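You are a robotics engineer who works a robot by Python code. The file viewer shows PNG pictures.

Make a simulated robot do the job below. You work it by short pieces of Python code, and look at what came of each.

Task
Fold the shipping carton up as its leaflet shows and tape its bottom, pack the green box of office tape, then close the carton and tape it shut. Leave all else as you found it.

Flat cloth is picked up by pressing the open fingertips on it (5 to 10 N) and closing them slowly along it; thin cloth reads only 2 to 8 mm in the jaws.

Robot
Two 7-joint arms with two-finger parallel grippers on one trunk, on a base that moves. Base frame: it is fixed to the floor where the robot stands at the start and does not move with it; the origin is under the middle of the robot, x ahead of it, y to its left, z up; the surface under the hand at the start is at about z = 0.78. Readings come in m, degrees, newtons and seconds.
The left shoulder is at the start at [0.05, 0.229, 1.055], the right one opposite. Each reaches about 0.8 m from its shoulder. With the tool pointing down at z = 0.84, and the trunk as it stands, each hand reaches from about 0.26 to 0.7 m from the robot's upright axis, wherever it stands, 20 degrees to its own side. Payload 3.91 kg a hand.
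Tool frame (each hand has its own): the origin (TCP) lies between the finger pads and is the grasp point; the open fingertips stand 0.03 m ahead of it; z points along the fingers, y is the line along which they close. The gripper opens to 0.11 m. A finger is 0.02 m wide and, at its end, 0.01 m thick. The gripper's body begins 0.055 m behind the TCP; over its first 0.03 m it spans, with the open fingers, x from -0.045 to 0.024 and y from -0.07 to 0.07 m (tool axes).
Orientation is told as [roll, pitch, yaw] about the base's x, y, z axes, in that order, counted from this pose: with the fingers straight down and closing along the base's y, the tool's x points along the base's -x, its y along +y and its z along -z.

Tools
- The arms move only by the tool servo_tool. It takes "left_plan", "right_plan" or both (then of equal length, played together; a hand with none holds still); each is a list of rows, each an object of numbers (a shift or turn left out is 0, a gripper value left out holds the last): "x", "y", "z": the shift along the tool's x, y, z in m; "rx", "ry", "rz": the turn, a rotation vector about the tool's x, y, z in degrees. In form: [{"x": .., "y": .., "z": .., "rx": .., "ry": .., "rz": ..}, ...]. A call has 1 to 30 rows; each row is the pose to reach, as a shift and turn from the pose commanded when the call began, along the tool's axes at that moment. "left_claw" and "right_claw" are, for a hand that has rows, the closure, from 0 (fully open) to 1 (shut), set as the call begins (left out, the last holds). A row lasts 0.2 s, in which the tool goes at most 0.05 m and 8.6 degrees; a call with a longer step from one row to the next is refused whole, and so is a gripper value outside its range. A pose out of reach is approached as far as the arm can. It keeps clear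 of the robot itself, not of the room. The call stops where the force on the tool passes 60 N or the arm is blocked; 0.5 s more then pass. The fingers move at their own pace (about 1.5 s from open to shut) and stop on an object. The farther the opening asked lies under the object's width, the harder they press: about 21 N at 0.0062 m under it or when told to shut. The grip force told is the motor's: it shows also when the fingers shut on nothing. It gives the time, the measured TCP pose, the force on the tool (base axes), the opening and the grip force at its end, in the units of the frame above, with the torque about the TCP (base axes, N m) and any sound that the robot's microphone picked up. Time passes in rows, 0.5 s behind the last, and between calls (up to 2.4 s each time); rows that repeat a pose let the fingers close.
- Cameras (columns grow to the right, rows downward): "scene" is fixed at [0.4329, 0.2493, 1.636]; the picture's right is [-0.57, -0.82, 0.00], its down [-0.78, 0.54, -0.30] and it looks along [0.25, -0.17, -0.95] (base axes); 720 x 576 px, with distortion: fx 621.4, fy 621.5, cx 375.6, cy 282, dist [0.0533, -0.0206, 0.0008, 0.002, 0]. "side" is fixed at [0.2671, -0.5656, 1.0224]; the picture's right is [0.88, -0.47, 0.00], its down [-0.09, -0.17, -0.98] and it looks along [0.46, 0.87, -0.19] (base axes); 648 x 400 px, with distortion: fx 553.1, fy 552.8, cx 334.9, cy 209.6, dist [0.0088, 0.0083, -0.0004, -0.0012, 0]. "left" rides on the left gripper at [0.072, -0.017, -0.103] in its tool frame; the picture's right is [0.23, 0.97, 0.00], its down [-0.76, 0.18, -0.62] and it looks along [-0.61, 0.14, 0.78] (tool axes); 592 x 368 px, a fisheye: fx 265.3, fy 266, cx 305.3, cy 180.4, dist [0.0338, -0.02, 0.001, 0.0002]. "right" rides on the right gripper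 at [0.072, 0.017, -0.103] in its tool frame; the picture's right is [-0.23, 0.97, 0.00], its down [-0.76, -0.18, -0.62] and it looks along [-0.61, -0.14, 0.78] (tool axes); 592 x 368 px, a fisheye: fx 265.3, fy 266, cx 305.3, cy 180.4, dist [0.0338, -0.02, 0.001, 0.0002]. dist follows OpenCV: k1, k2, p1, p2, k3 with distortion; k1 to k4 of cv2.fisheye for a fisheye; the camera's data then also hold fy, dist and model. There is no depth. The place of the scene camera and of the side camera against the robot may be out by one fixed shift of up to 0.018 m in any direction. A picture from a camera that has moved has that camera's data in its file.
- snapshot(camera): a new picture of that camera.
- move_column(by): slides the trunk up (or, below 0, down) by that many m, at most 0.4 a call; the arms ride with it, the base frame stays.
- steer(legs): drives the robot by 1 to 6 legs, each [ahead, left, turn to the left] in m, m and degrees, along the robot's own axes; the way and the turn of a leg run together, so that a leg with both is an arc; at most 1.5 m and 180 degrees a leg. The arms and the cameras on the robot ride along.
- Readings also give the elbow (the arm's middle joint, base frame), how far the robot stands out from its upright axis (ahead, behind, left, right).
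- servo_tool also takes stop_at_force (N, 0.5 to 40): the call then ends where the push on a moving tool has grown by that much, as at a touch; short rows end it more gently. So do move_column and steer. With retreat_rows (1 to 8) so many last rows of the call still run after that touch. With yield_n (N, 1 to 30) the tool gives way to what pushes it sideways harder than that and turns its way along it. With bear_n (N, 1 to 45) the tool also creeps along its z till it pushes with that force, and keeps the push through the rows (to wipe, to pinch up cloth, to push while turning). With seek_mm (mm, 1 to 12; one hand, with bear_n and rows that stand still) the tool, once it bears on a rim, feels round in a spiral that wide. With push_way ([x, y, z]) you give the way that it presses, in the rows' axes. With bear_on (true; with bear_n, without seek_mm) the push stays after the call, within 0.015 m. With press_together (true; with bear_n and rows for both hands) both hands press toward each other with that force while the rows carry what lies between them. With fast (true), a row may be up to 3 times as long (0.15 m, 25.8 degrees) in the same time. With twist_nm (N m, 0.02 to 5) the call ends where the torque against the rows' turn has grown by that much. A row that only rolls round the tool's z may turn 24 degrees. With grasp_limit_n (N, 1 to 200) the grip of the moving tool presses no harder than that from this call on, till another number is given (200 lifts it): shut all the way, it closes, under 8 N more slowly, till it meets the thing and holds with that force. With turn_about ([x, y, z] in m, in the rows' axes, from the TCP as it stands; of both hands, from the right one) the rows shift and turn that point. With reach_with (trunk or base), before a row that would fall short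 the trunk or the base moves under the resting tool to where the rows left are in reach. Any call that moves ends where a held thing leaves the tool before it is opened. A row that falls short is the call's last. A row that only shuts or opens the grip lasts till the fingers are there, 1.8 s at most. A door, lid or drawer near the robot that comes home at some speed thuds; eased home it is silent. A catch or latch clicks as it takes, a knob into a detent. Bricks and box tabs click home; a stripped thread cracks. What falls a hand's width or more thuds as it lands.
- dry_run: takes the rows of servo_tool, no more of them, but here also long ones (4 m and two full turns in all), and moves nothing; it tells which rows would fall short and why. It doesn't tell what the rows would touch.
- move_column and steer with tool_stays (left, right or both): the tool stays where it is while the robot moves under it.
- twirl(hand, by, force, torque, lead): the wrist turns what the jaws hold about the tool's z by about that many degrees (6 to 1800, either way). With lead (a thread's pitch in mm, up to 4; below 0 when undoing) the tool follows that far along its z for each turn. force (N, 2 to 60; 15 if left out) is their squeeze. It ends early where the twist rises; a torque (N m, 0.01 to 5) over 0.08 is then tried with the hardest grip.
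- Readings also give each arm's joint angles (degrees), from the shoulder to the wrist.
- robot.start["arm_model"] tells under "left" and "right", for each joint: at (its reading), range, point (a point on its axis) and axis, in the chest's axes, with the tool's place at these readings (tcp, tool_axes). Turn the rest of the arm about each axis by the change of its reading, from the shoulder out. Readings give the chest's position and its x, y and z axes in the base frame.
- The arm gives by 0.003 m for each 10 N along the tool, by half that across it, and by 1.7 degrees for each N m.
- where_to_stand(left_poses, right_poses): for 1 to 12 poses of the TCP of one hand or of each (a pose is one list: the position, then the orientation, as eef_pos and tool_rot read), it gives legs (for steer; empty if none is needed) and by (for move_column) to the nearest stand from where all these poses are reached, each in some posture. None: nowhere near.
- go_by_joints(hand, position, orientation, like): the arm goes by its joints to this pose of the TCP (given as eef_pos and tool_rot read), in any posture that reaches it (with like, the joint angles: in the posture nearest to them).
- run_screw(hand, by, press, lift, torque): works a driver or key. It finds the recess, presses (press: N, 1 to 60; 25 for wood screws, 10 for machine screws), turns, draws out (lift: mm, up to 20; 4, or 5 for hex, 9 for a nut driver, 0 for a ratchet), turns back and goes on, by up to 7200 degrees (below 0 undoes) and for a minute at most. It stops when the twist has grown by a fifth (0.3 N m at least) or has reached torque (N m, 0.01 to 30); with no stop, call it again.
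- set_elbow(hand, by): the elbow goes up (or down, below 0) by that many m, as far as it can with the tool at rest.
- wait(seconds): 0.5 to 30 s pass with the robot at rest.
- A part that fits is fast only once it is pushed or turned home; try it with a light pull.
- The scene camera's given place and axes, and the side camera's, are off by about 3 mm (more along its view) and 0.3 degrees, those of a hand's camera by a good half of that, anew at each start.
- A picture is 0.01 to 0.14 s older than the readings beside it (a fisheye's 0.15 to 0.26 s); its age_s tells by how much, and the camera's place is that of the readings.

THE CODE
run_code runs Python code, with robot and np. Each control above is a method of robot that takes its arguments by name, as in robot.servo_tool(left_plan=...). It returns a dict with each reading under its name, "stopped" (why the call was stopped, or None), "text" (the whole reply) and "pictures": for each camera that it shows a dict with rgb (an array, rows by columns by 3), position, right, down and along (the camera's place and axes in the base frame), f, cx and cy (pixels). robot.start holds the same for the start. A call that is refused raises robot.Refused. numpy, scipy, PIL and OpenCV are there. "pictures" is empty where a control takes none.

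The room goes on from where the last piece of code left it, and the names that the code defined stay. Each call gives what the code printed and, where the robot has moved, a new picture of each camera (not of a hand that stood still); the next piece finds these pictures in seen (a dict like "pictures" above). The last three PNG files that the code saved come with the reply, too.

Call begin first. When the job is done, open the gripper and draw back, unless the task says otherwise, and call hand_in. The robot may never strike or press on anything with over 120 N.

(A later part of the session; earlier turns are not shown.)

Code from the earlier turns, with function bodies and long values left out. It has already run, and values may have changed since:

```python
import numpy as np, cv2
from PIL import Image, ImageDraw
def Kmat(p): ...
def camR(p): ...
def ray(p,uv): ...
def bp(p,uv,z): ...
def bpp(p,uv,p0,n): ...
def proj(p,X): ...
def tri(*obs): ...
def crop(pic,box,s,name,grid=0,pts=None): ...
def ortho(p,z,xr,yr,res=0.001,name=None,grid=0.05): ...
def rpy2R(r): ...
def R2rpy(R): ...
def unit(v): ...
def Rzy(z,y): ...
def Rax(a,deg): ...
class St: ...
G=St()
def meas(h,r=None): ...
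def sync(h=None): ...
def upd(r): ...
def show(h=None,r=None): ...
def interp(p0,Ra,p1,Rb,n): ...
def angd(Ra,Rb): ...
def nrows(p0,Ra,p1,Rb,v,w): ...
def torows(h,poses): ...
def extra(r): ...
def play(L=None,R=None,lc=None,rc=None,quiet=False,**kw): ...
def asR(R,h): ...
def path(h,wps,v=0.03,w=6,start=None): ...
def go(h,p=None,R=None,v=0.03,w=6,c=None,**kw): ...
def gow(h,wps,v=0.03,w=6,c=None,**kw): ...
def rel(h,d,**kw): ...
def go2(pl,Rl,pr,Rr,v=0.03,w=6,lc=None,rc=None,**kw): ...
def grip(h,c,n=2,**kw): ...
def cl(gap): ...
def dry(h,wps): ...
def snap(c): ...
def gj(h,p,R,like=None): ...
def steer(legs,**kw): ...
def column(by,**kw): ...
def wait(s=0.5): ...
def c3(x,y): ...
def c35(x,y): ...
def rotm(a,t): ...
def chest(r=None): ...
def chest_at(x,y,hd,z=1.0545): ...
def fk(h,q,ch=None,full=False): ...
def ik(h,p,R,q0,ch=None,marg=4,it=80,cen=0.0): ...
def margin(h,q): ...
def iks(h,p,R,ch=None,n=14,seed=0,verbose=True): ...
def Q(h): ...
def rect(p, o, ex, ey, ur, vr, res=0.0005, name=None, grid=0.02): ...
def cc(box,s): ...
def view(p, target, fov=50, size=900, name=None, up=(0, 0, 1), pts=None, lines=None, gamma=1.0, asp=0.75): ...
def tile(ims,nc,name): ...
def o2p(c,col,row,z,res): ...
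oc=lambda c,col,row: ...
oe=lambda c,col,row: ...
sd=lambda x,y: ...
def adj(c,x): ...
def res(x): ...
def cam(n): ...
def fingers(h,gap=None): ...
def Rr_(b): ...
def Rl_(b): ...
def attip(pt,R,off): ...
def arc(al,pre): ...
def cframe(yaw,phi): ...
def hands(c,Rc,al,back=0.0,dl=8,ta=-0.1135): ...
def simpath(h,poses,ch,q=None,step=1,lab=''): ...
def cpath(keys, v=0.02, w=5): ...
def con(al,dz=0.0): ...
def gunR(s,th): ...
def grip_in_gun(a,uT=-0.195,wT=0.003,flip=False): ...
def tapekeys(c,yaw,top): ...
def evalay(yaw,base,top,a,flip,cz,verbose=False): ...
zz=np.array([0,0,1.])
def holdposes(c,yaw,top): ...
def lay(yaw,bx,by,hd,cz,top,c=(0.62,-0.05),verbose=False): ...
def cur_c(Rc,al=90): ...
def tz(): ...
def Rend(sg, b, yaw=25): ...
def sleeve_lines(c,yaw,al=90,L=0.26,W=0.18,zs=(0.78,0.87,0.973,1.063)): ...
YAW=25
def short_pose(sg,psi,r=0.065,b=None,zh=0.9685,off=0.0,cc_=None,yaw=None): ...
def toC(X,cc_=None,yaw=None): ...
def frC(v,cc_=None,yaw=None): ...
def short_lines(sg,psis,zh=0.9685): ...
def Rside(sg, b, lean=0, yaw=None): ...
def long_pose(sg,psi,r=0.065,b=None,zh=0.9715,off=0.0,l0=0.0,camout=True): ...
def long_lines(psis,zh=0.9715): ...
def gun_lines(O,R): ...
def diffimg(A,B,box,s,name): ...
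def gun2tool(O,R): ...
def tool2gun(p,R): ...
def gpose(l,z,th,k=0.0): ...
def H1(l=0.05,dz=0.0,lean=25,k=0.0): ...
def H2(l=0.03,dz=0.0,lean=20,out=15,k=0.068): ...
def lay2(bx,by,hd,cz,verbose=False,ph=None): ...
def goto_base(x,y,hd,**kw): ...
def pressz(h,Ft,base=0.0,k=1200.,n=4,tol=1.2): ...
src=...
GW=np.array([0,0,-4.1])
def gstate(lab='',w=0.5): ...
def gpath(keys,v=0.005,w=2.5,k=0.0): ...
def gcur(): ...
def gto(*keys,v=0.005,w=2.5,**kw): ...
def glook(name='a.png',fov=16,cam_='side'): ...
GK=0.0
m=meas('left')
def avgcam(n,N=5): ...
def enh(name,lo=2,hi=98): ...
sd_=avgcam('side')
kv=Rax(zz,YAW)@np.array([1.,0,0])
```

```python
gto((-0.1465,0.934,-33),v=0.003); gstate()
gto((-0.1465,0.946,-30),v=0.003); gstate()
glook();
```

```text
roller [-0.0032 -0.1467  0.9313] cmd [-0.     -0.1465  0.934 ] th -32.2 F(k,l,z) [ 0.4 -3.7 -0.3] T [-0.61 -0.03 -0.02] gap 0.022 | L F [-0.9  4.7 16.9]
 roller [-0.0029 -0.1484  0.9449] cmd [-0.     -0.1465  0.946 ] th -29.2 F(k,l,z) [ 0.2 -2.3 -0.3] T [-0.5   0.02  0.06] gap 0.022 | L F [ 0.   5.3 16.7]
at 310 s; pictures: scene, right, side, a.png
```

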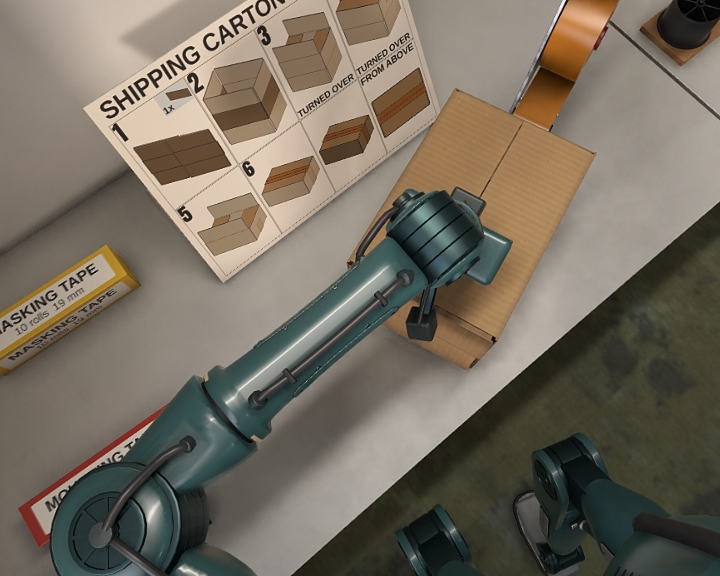

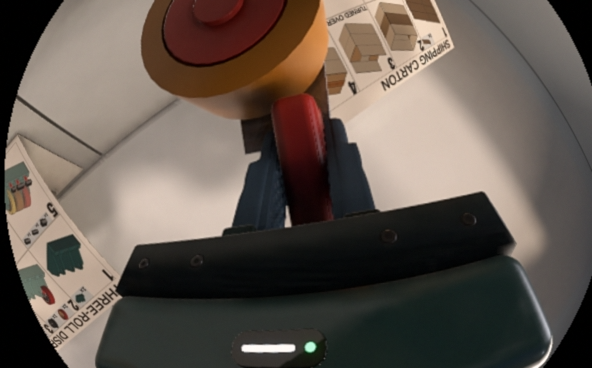

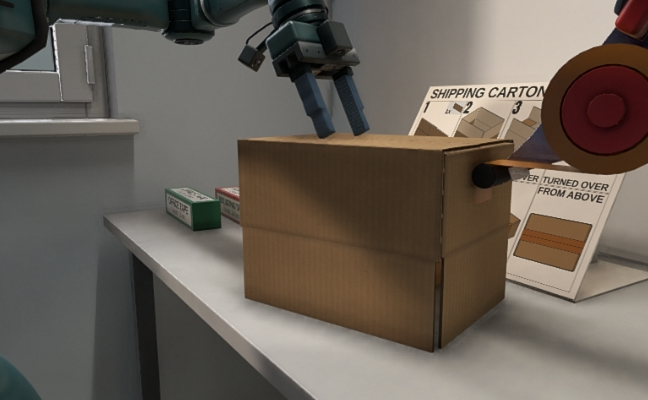

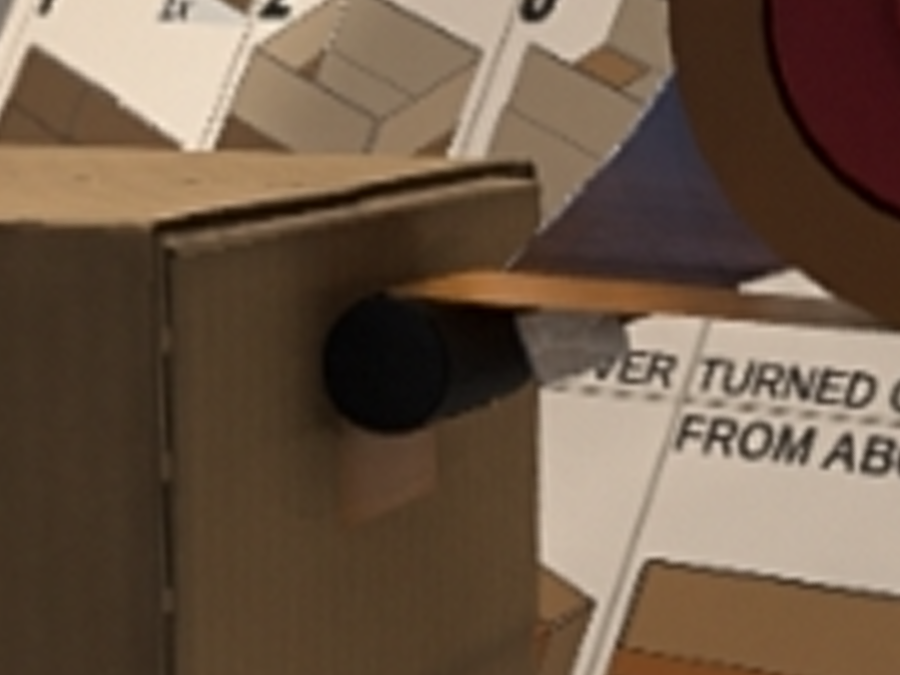

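```python
gto((-0.146,0.968,-25),v=0.003); gstate()
ks=[(-0.133-0.0125*np.cos(np.radians(t)),0.9700+0.0125*np.sin(np.radians(t)),-25+15*t/90) for t in (15,30,45)]
gto(*ks,v=0.002); gstate()
ks=[(-0.133-0.0125*np.cos(np.radians(t)),0.9700+0.0125*np.sin(np.radians(t)),-25+15*t/90) for t in (60,75,90)]
gto(*ks,v=0.002); gstate()
gto((-0.12,0.982,-8),(-0.10,0.982,-5),v=0.003); gstate()
glook(); glook('b.png',14,'scene');
```

```text
>> heard: rip
 roller [-0.0028 -0.148   0.9673] cmd [-0.    -0.146  0.968] th -24.3 F(k,l,z) [ 0.2 -4.4  0.2] T [-0.69  0.02  0.03] gap 0.022 | L F [-0.5  4.2 16.8]
  >> heard: rip
 roller [-0.0025 -0.1423  0.9806] cmd [ 0.     -0.1418  0.9788] th -17.7 F(k,l,z) [-0.2 -1.2  3.1] T [-0.15 -0.01 -0.01] gap 0.022 | L F [-1.   5.1 16. ]
 roller [-0.0017 -0.1272  0.9875] cmd [-0.     -0.133   0.9825] th -11.1 F(k,l,z) [-0.1  1.3  4. ] T [ 0.38 -0.1  -0.03] gap 0.0219 | L F [-0.5  3.9 14.8]
  >> heard: rip
 roller [-0.0017 -0.0954  0.9863] cmd [-0.    -0.1    0.982] th -5.7 F(k,l,z) [-0.2 -0.9  6.4] T [ 0.25 -0.07  0.  ] gap 0.0219 | L F [ 0.1  3.5 14.9]
at 320 s; pictures: scene, right, side, a.png, b.png
```

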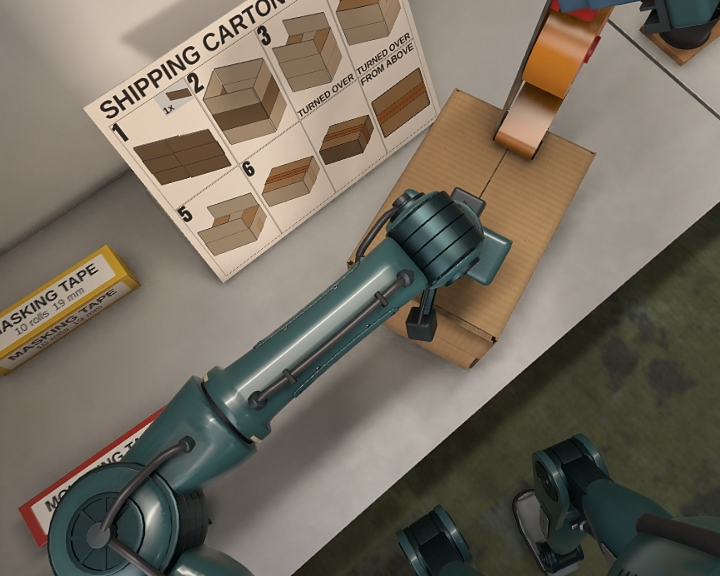

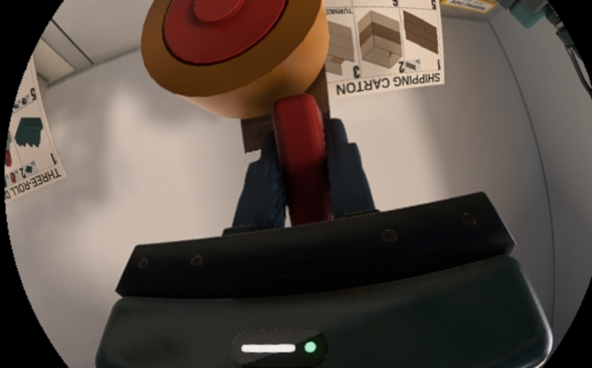

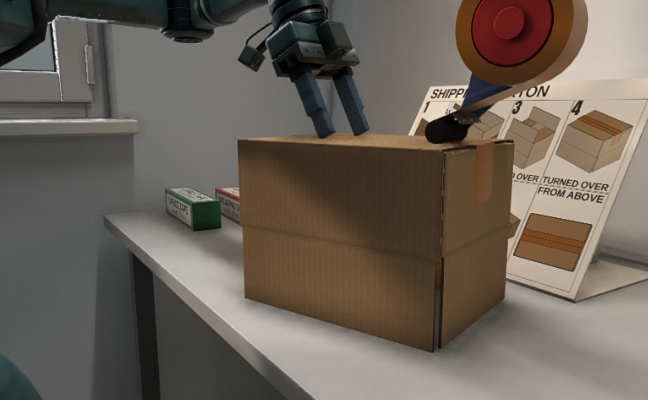

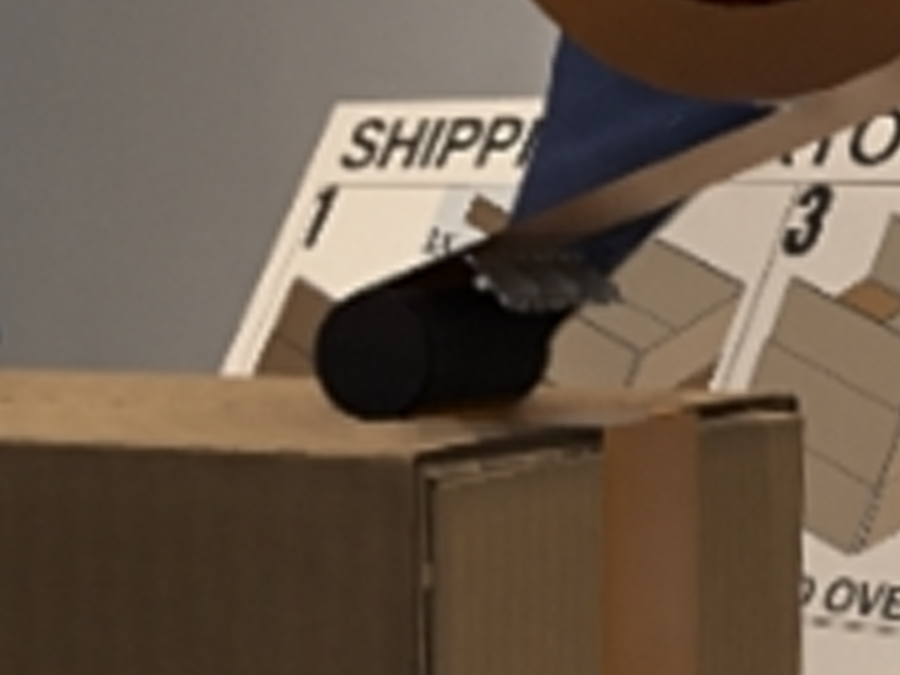

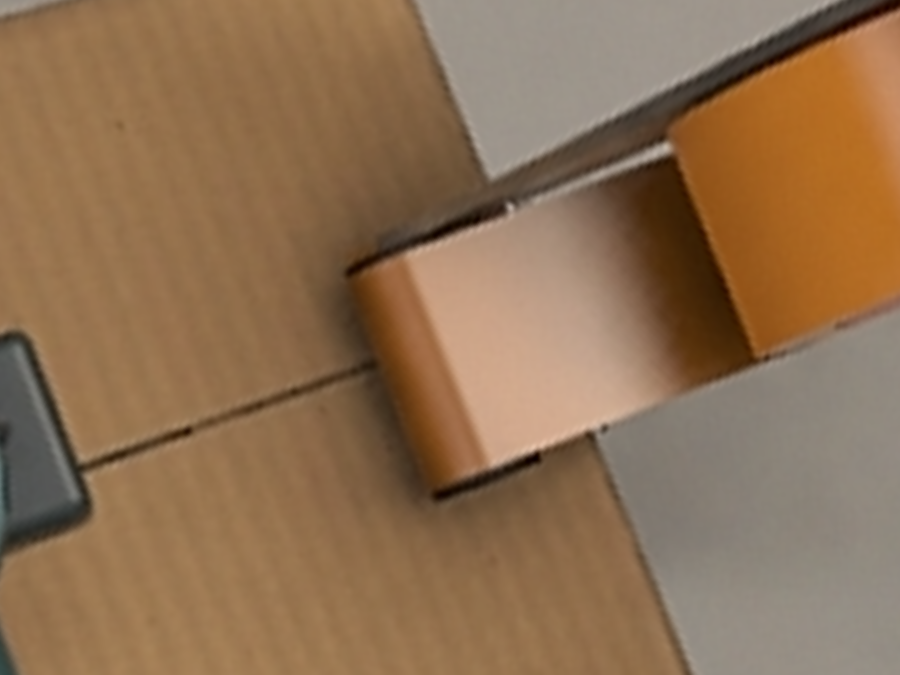

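```python
GK=0.0007
gto((-0.06,0.9815,-2),v=0.004); gstate()
GK=0.0014
gto((-0.015,0.9815,0),v=0.004); gstate()
glook(fov=22); glook('b.png',20,'scene');
```

```text
>> heard: rip, rip
 roller [-0.0007 -0.0561  0.9862] cmd [ 0.0007 -0.06    0.9815] th -2.5 F(k,l,z) [ 0.2 -2.  10.1] T [ 0.26 -0.12 -0.07] gap 0.0219 | L F [-0.2  3.4 16.1]
  >> heard: rip, rip
 roller [ 0.001  -0.0125  0.9873] cmd [ 0.0014 -0.015   0.9815] th -0.8 F(k,l,z) [-1.  -1.4  9.4] T [ 0.15 -0.01 -0.04] gap 0.0219 | L F [ 0.3  3.2 14.3]
at 327 s; pictures: scene, right, side, a.png, b.png
```

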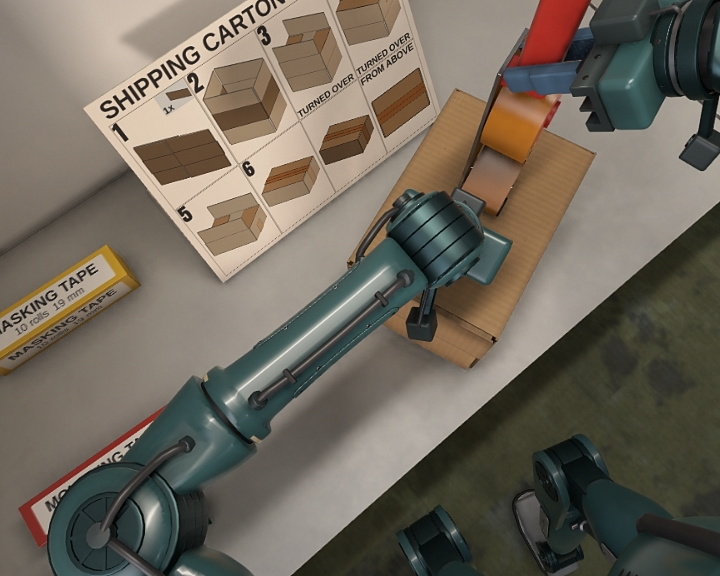

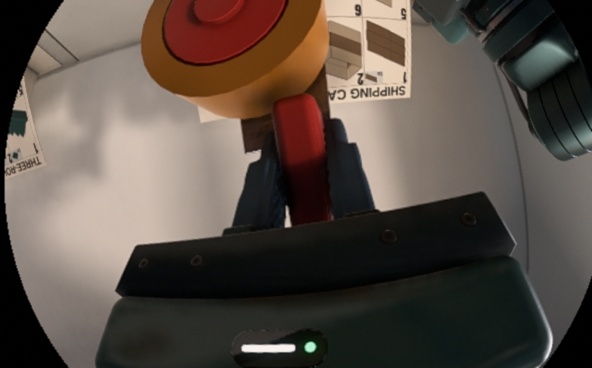

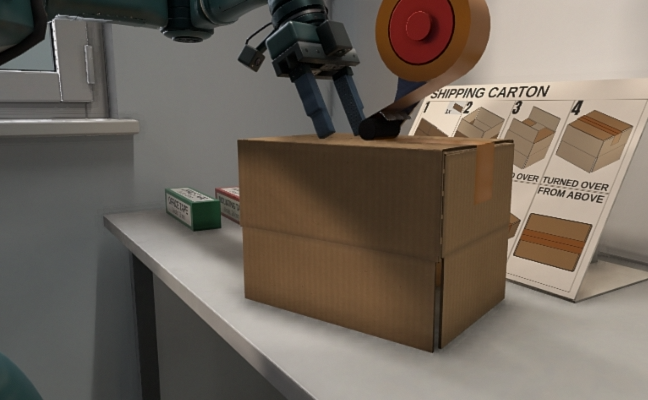

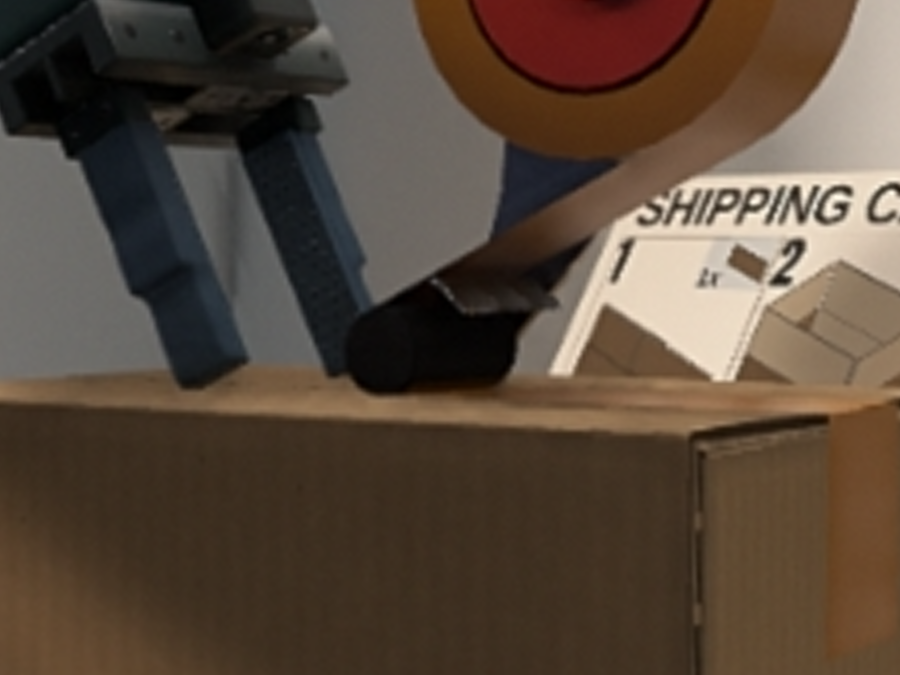

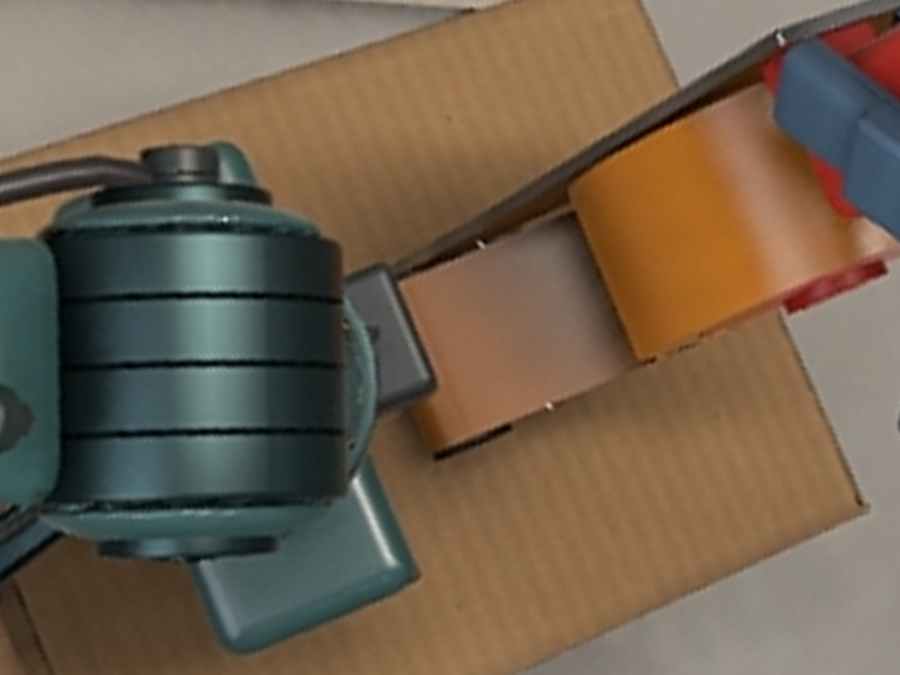

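```python
rel('left',[0,0,0.018],v=0.003,quiet=True); gstate('left off')
wps=[H1(0.09,0.035),H2(0.09,0.04,k=0.075),H2(0.045,0.02,k=0.072)]
dry('left',wps)
gow('left',wps,v=0.015,w=5,c=1.0); gstate()
glook(fov=30)
```

```text
left off roller [ 0.001  -0.0121  0.9873] cmd [ 0.0014 -0.015   0.9815] th -0.9 F(k,l,z) [-0.8 -0.2 10.3] T [0.35 0.08 0.03] gap 0.0219 | L F [ 0.3  0.3 -0.1]
every row is in reach
L p [0.6625, 0.0578, 1.0239] rpy [19.9, -14.9, -155.4] F [-1.0, -0.9, 0.2] T [0.0, -0.01, -0.02] gap 0.0 gf 16.9 J [86.4, 23.1, -79.1, 75.6, 100.6, -79.6, -93.3]
 roller [ 0.0017 -0.011   0.9871] cmd [ 0.0014 -0.015   0.9815] th -0.8 F(k,l,z) [-0.1  0.2  9.9] T [0.41 0.01 0.  ] gap 0.0219 | L F [-0.7 -0.1  0. ]
at 335 s; pictures: scene, left, side, a.png
```

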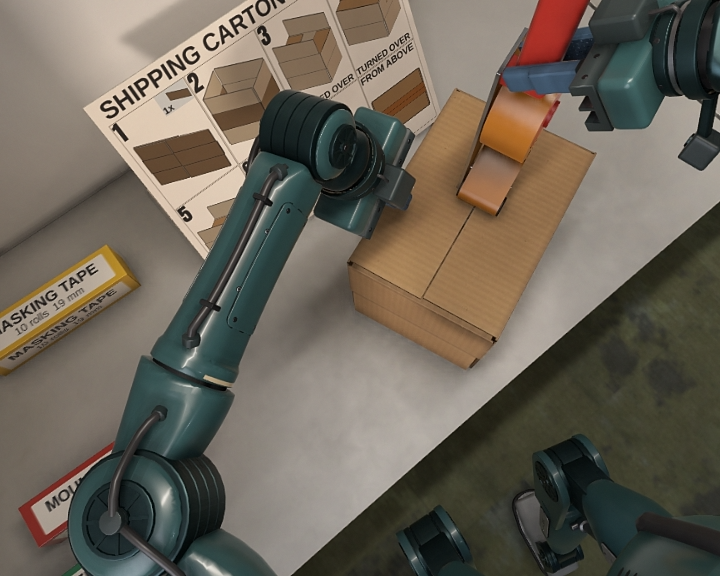

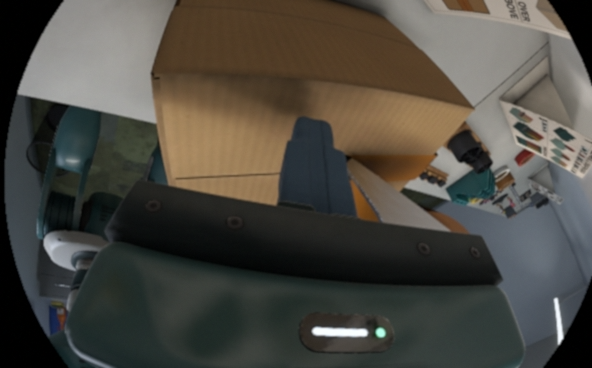

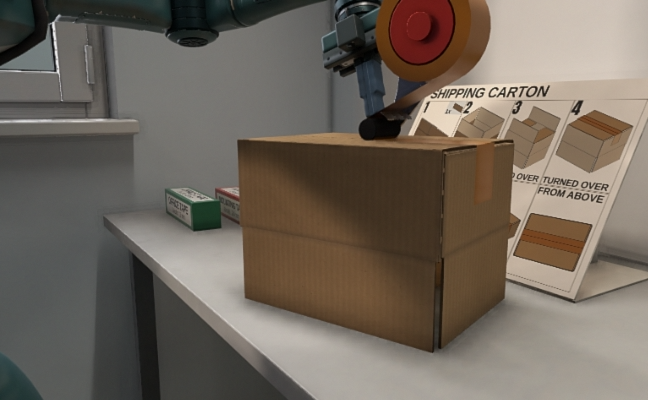

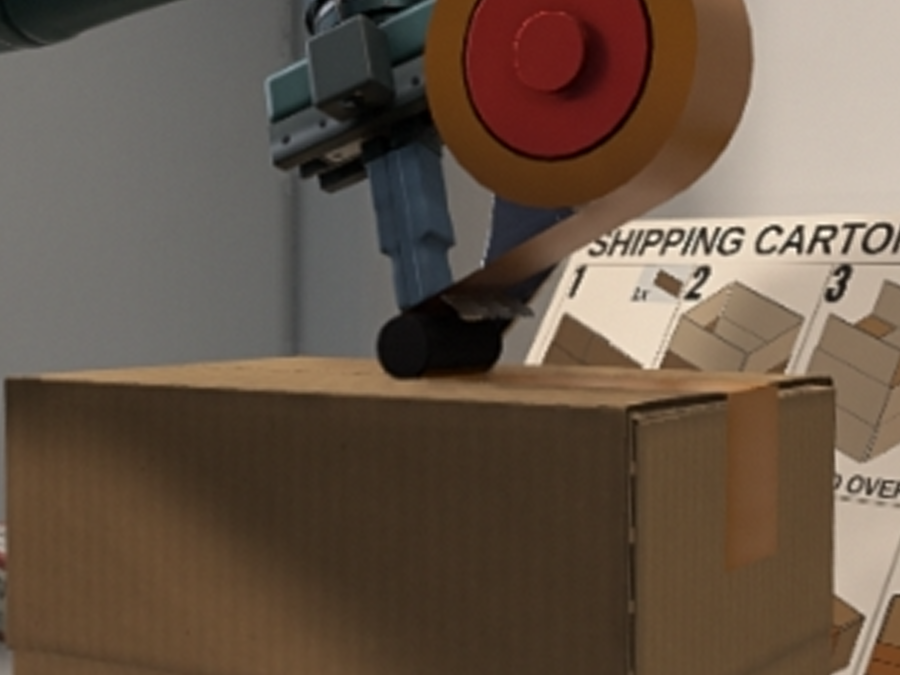

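```python
for b_ in ((0.12,0.22,-8,1.10),(0.11,0.22,-8,1.13),(0.10,0.20,-8,1.13)):
    print(b_,lay2(*b_,verbose=True,ph=2))
```

```text
R [ 99.  54. -63. 101.  88. -75.  17.] 0.0 wr [ 0.41 -0.28  0.21] el [ 0.29 -0.28  1.14]
  R [126.  19. -85. 123.  69. -93.  55.] 0.0 wr [ 0.24 -0.02  0.17] el [ 0.37 -0.13  1.28]
  R [ 130.  -11. -106.  123.   63.  -98.   75.] 0.0 wr [0.18 0.07 0.01] el [0.38 0.03 1.29]
  R [126.  19. -98. 129.  63. -83.  69.] 0.0 wr [ 0.24 -0.03  0.1 ] el [ 0.37 -0.13  1.27]
  L [ 94.  -5. -75.  42.  99. -86. -96.] 0.0 wr [0.68 0.12 1.19] el [0.5  0.35 1.13]
  L [ 92.  -5. -76.  44.  98. -84. -95.] 0.0 wr [0.68 0.12 1.17] el [0.5  0.35 1.12]
(0.12, 0.22, -8, 1.1) (12.174140941662872, np.float64(0.18278879715539006), np.float64(0.3530431089725905))
  R [ 95.  55. -64. 102.  86. -71.  17.] 0.0 wr [ 0.42 -0.28  0.18] el [ 0.28 -0.28  1.16]
  R [121.  18. -87. 124.  64. -93.  56.] 0.0 wr [ 0.25 -0.01  0.14] el [ 0.37 -0.13  1.28]
  R [ 124.  -12. -109.  122.   57. -100.   76.] 0.0 wr [ 0.19  0.07 -0.02] el [0.39 0.03 1.29]
  R [ 121.   18. -101.  130.   57.  -84.   71.] 0.0 wr [ 0.25 -0.02  0.07] el [ 0.37 -0.13  1.28]
  L [ 92.  -6. -75.  40.  98. -84. -99.] 0.0 wr [0.68 0.12 1.19] el [0.49 0.34 1.14]
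  L [ 89.  -6. -76.  41.  96. -82. -99.] 0.0 wr [0.68 0.12 1.17] el [0.49 0.35 1.13]
(0.11, 0.22, -8, 1.13) (10.940727930697912, np.float64(0.19269802482603887), np.float64(0.34695594903641885))
  R [ 96.  51. -65. 101.  84. -71.  19.] 0.0 wr [ 0.43 -0.26  0.18] el [ 0.29 -0.29  1.16]
  R [121.  15. -88. 120.  63. -93.  56.] 0.0 wr [0.25 0.01 0.14] el [ 0.37 -0.13  1.29]
  R [ 122.  -14. -109.  117.   56. -100.   73.] 0.0 wr [ 0.2   0.09 -0.02] el [0.38 0.02 1.28]
  R [ 120.   14. -100.  125.   57.  -84.   70.] 0.0 wr [ 0.26 -0.    0.07] el [ 0.37 -0.13  1.28]
  L [  91.   -3.  -75.   41.   98.  -85. -100.] 0.0 wr [0.68 0.12 1.19] el [0.48 0.34 1.14]
  L [  89.   -3.  -75.   42.   97.  -83. -100.] 0.0 wr [0.68 0.12 1.17] el [0.48 0.34 1.13]
(0.1, 0.2, -8, 1.13) (8.77385395405235, np.float64(0.19981463088573526), np.float64(0.3417205942189725))
at 335 s; pictures: none, as the robot has not moved
```

```python
oldc=dict(G.cmd)
goto_base(0.10,0.21,-8,tool_stays='both'); gstate(); show()
print(G.last['left_elbow'],G.last['right_elbow'])
dry('right',[gpose(0.06,0.985,15),gpose(0.13,0.985,35),gpose(0.147,0.97,52),gpose(0.147,0.90,55),gpose(0.147,0.90,28)]);
```

```text
None [0.0989, 0.2075, -8.1] [0.0987, 0.2083, 1.17]
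 roller [ 0.0012 -0.0103  0.9861] cmd [ 0.0028 -0.0123  0.986 ] th -1.9 F(k,l,z) [ 0.8 -0.2  2.3] T [0.15 0.04 0.03] gap 0.0219 | L F [-1.2 -0.1  0.5]
L p [0.6607, 0.0533, 1.0226] rpy [19.9, -14.9, -155.4] F [-1.0, -0.6, 0.5] T [-0.01, 0.01, -0.01] gap 0.0 gf 16.3 J [88.0, -0.8, -78.2, 45.5, 98.3, -80.1, -99.6]
R p [0.6273, -0.0716, 1.1829] rpy [3.0, -50.1, 22.4] F [0.8, 0.1, -1.8] T [0.12, 0.1, 0.03] gap 0.0219 gf 21.1 J [94.1, 55.9, -70.3, 101.3, 86.2, -63.1, 15.8]
[0.4849, 0.359, 1.1615] [0.2676, -0.2943, 1.192]
every row is in reach
at 339 s; pictures: scene, left, side
```

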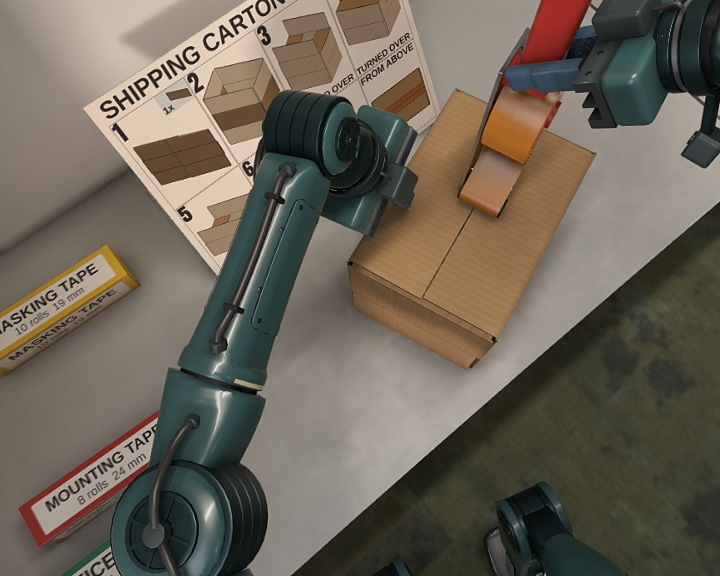

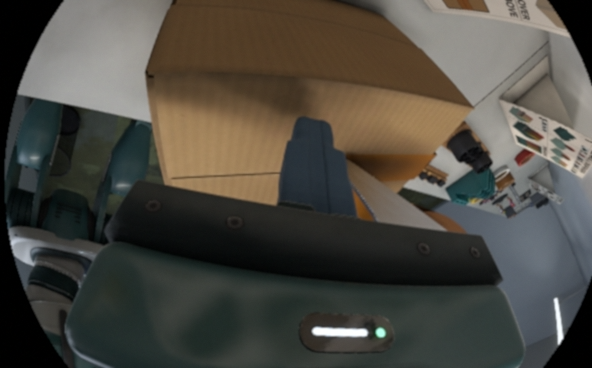

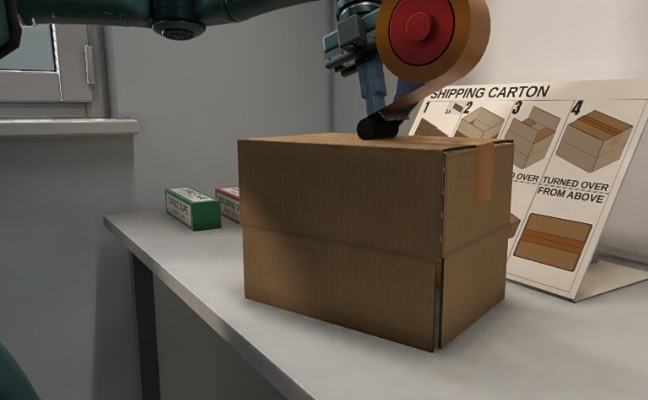

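```python
go('left',*H2(0.045,0.004,k=0.072),v=0.004,quiet=True); wait(0.5); pressz('left',12,k=1400.); show('left')
GK=0.0014
gto((-0.011,0.982,0),v=0.002); gstate()
gto((0.04,0.982,8),v=0.004); gstate()
gto((0.085,0.9825,20),v=0.004); gstate()
gto((0.118,0.9825,32),v=0.004); gstate()
glook(fov=30); glook('b.png',20,'scene');
```

```text
L p [0.6619, 0.0595, 1.0047] rpy [20.1, -14.9, -155.5] F [1.2, -1.3, 11.0] T [-0.06, -0.05, 0.0] gap 0.0 gf 17.0 J [85.8, 0.2, -78.3, 46.5, 97.3, -78.7, -100.3]
 roller [ 0.0013 -0.0096  0.9856] cmd [ 0.0014 -0.011   0.982 ] th -0.3 F(k,l,z) [ 0.3 -0.7  7.3] T [ 0.25 -0.06  0.02] gap 0.0219 | L F [ 0.1 -2.5 11.3]
  >> heard: rip, rip, rip
 roller [-0.0005  0.0414  0.9859] cmd [0.0014 0.04   0.982 ] th 8.2 F(k,l,z) [-0.6 -0.3  7.4] T [ 0.05 -0.    0.01] gap 0.0219 | L F [ 0.7 -2.6 11.3]
  >> heard: rip
 roller [0.0006 0.0834 0.986 ] cmd [0.0014 0.085  0.9825] th 20.7 F(k,l,z) [ 0.9 -1.1  7.1] T [-0.24  0.    0.01] gap 0.0219 | L F [-0.3  0.  10.2]
  >> heard: rip, rip
 roller [-0.0004  0.1149  0.9864] cmd [0.0014 0.118  0.9825] th 33.3 F(k,l,z) [-0.3 -1.1  7.3] T [-0.51  0.   -0.02] gap 0.0219 | L F [-0.6 -0.4 10.7]
at 354 s; pictures: scene, right, left, side, a.png, b.png
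```

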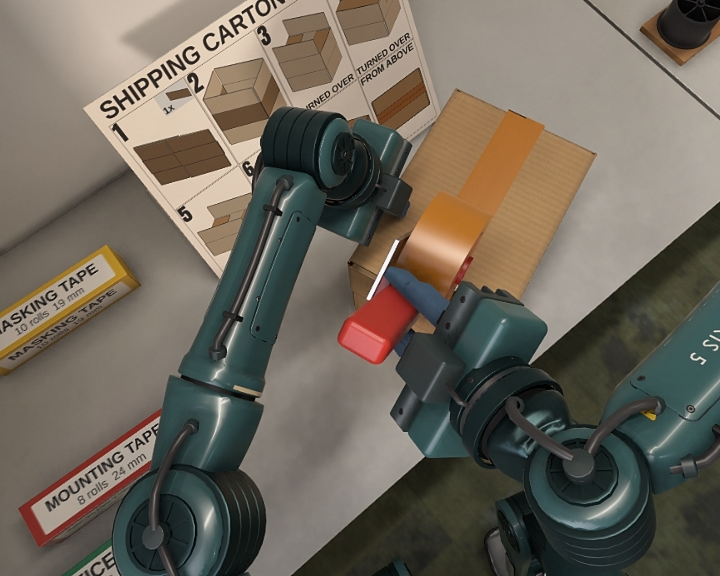

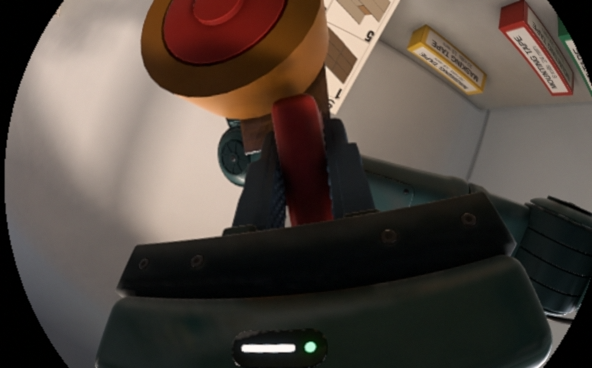

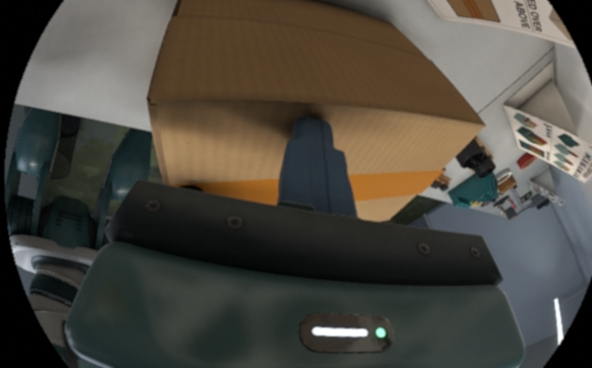

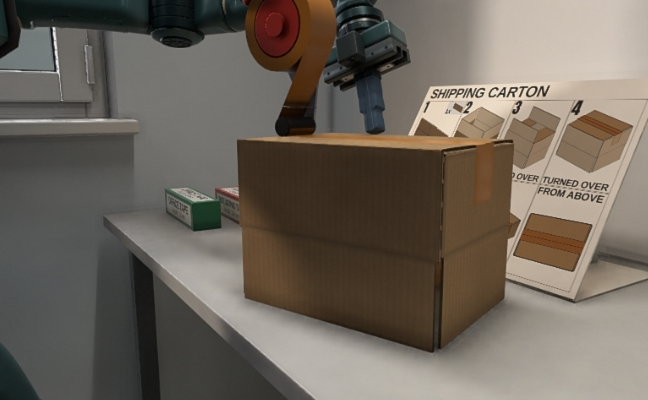

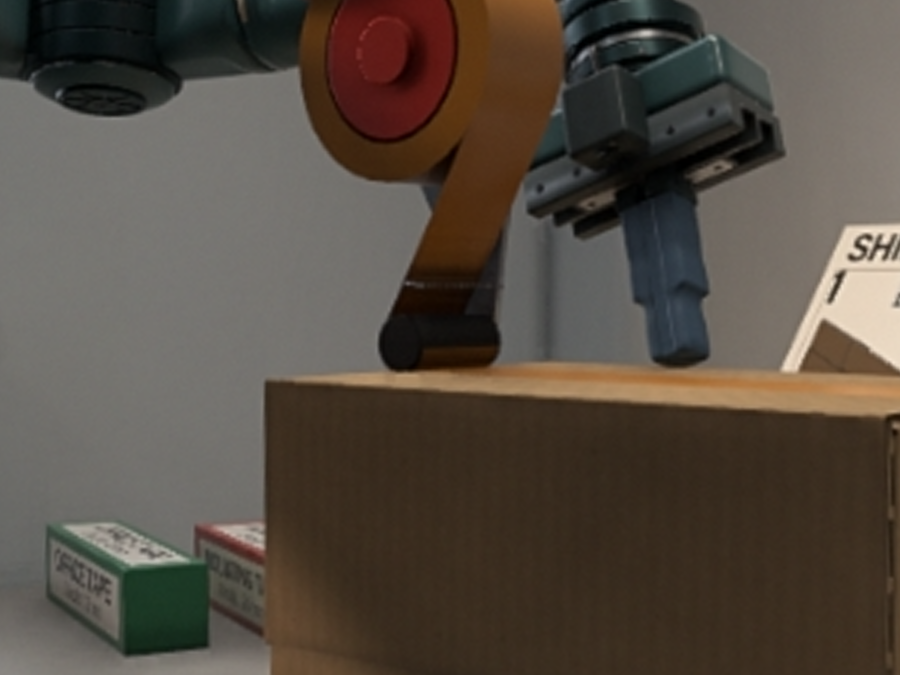

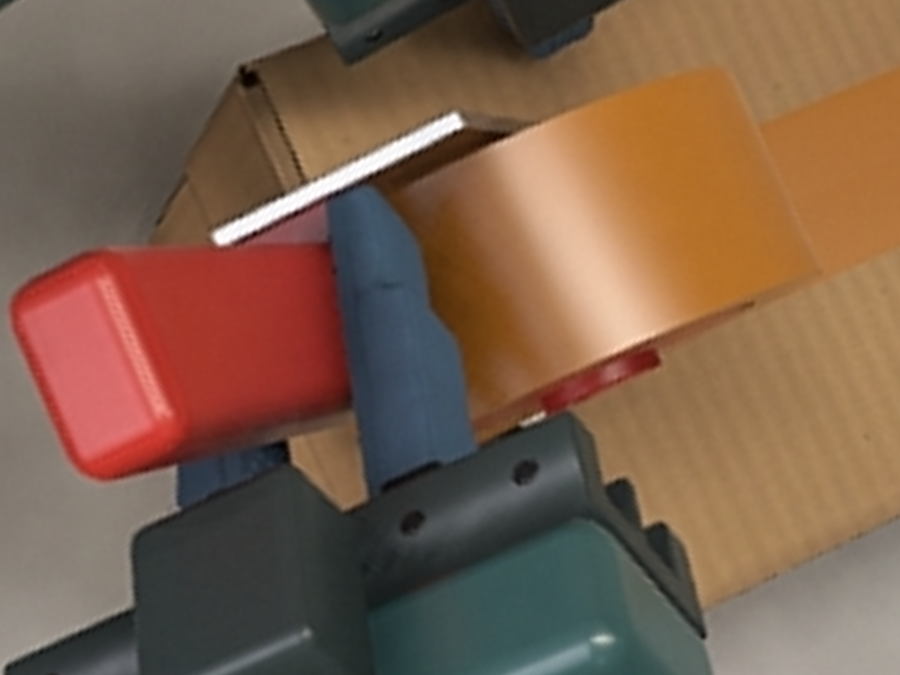

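```python
gto((0.126,0.9835,42),v=0.003); gstate()
def corner(ts,cl_=0.127,r=0.0128,zc=0.9705): return [(cl_+r*np.sin(np.radians(t)),zc+r*np.cos(np.radians(t)),42+14*t/90) for t in ts]
gto(*corner((15,30,45)),v=0.002); gstate()
gto(*corner((60,75,90)),v=0.002); gstate()
gto((0.1398,0.962,56),v=0.002); gstate()
glook(fov=20);
```

```text
roller [0.0009 0.1233 0.9883] cmd [0.0014 0.126  0.9835] th 43.0 F(k,l,z) [1.2 0.4 5.2] T [-0.32 -0.04  0.03] gap 0.0219 | L F [-0.3  0.5 10.9]
 roller [0.0007 0.1386 0.9809] cmd [0.0014 0.1361 0.9796] th 49.2 F(k,l,z) [1.  2.9 4.3] T [ 0.08 -0.08  0.03] gap 0.0219 | L F [ 0.2 -1.2 10.9]
  >> heard: rip
 roller [-0.0008  0.1441  0.9686] cmd [0.0014 0.1398 0.9705] th 54.7 F(k,l,z) [0.3 2.3 0. ] T [0.64 0.03 0.03] gap 0.0221 | L F [ 0.2 -0.5 11.9]
 roller [-0.0009  0.1443  0.961 ] cmd [0.0014 0.1398 0.962 ] th 55.1 F(k,l,z) [0.5 2.3 0.5] T [0.57 0.01 0.04] gap 0.0221 | L F [-0.3  0.1 12.4]
at 361 s; pictures: scene, right, side, a.png
```

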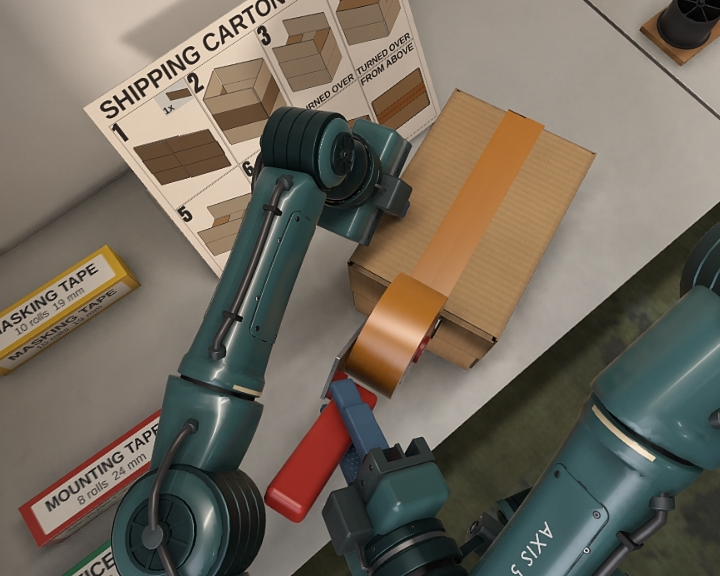

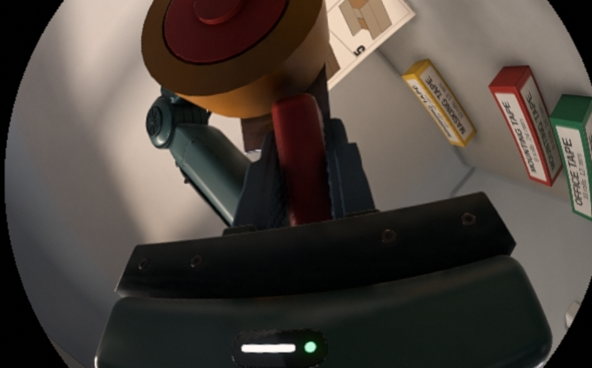

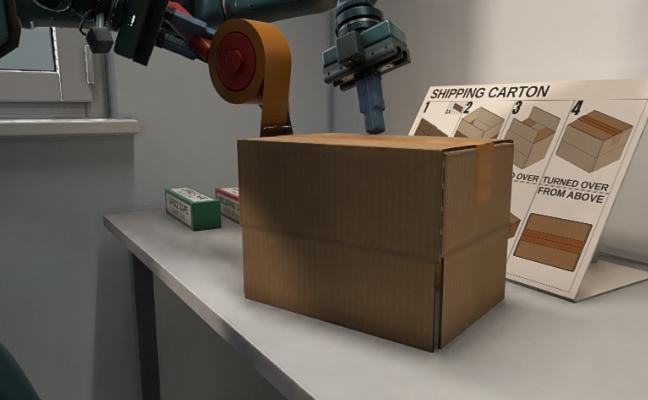

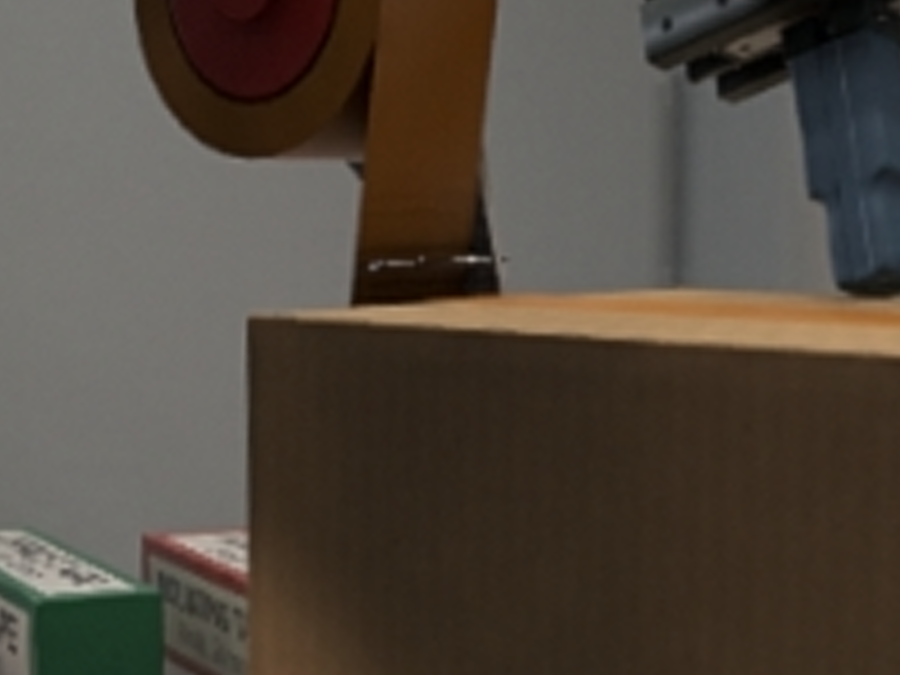

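```python
gto((0.1385,0.945,54),v=0.003); gstate()
gto((0.1385,0.925,53),v=0.003); gstate()
gto((0.1385,0.903,53),v=0.003); gstate()
sc=cam('scene'); view(sc,frC([0,0.2,0.98]),36,1000,'a.png',up=(1,0,0));
```

```text
roller [-0.0009  0.1442  0.9424] cmd [0.0014 0.1385 0.945 ] th 52.8 F(k,l,z) [0.4 3.5 0.1] T [0.8  0.   0.05] gap 0.022 | L F [-1.4 -0.9 11.5]
 roller [-0.0027  0.1436  0.9225] cmd [0.0014 0.1385 0.925 ] th 52.1 F(k,l,z) [-0.1  2.6  0.4] T [0.68 0.01 0.05] gap 0.022 | L F [-0.8 -0.3 11.8]
 roller [-0.0005  0.1431  0.9006] cmd [0.0014 0.1385 0.903 ] th 51.9 F(k,l,z) [-0.5  2.3  0.1] T [0.76 0.03 0.04] gap 0.022 | L F [-0.8 -1.  11.7]
at 368 s; pictures: scene, right, side, a.png
```

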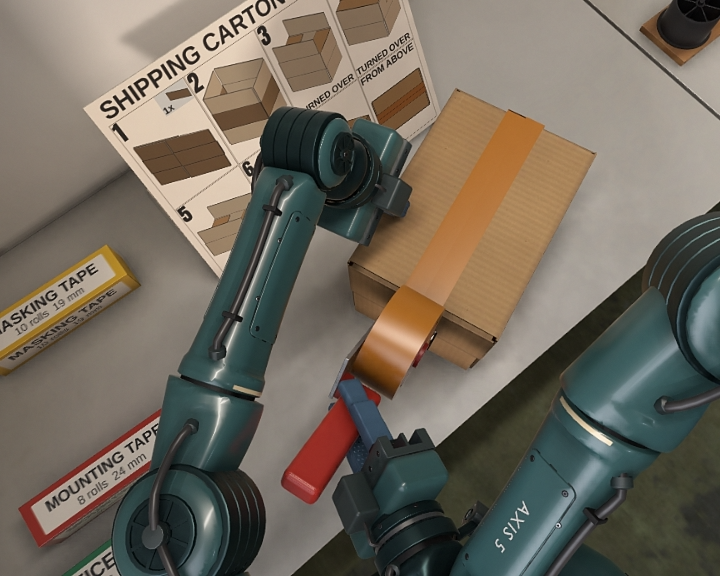

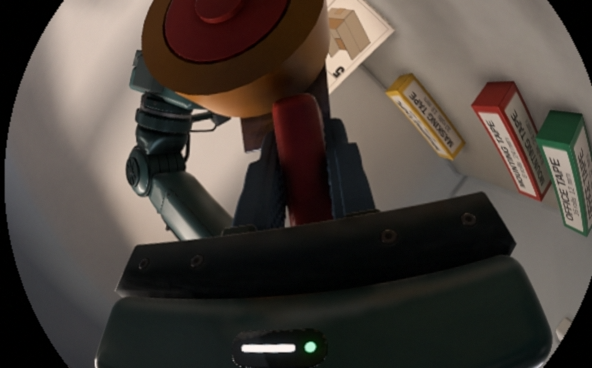

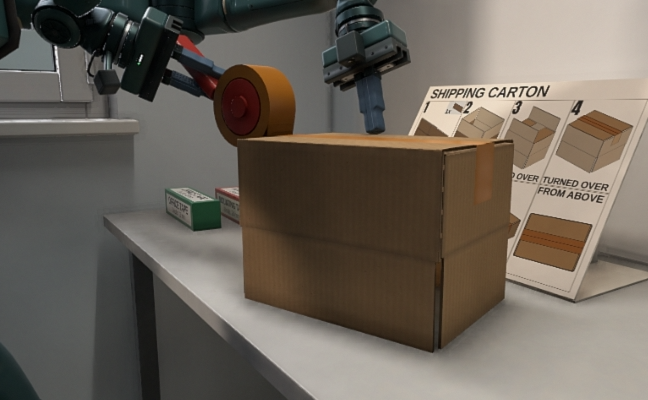

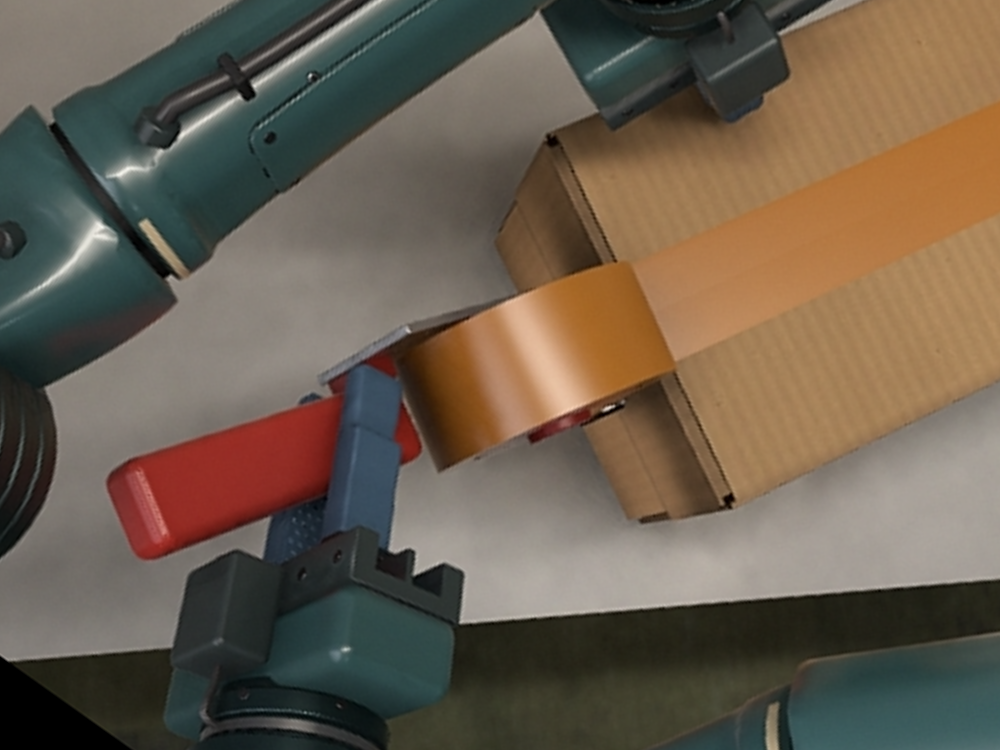

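```python
gto((0.136,0.903,54),v=0.001); gstate()
gto((0.134,0.903,55),v=0.001); gstate()
sc=avgcam('scene',3); view(sc,frC([0,0.14,0.92]),13,1000,'a.png',up=(1,0,0),gamma=0.7);
```

```text
roller [0.0004 0.1419 0.9   ] cmd [0.0014 0.136  0.903 ] th 52.5 F(k,l,z) [0.  4.5 0.8] T [ 0.86 -0.03  0.08] gap 0.0225 | L F [-0.5 -1.3 11.6]
 roller [0.0006 0.1396 0.8994] cmd [0.0014 0.134  0.903 ] th 53.7 F(k,l,z) [0.1 3.8 0.5] T [0.8  0.04 0.06] gap 0.0226 | L F [-0.4 -0.  11.9]
at 371 s; pictures: scene, right, side, a.png
```

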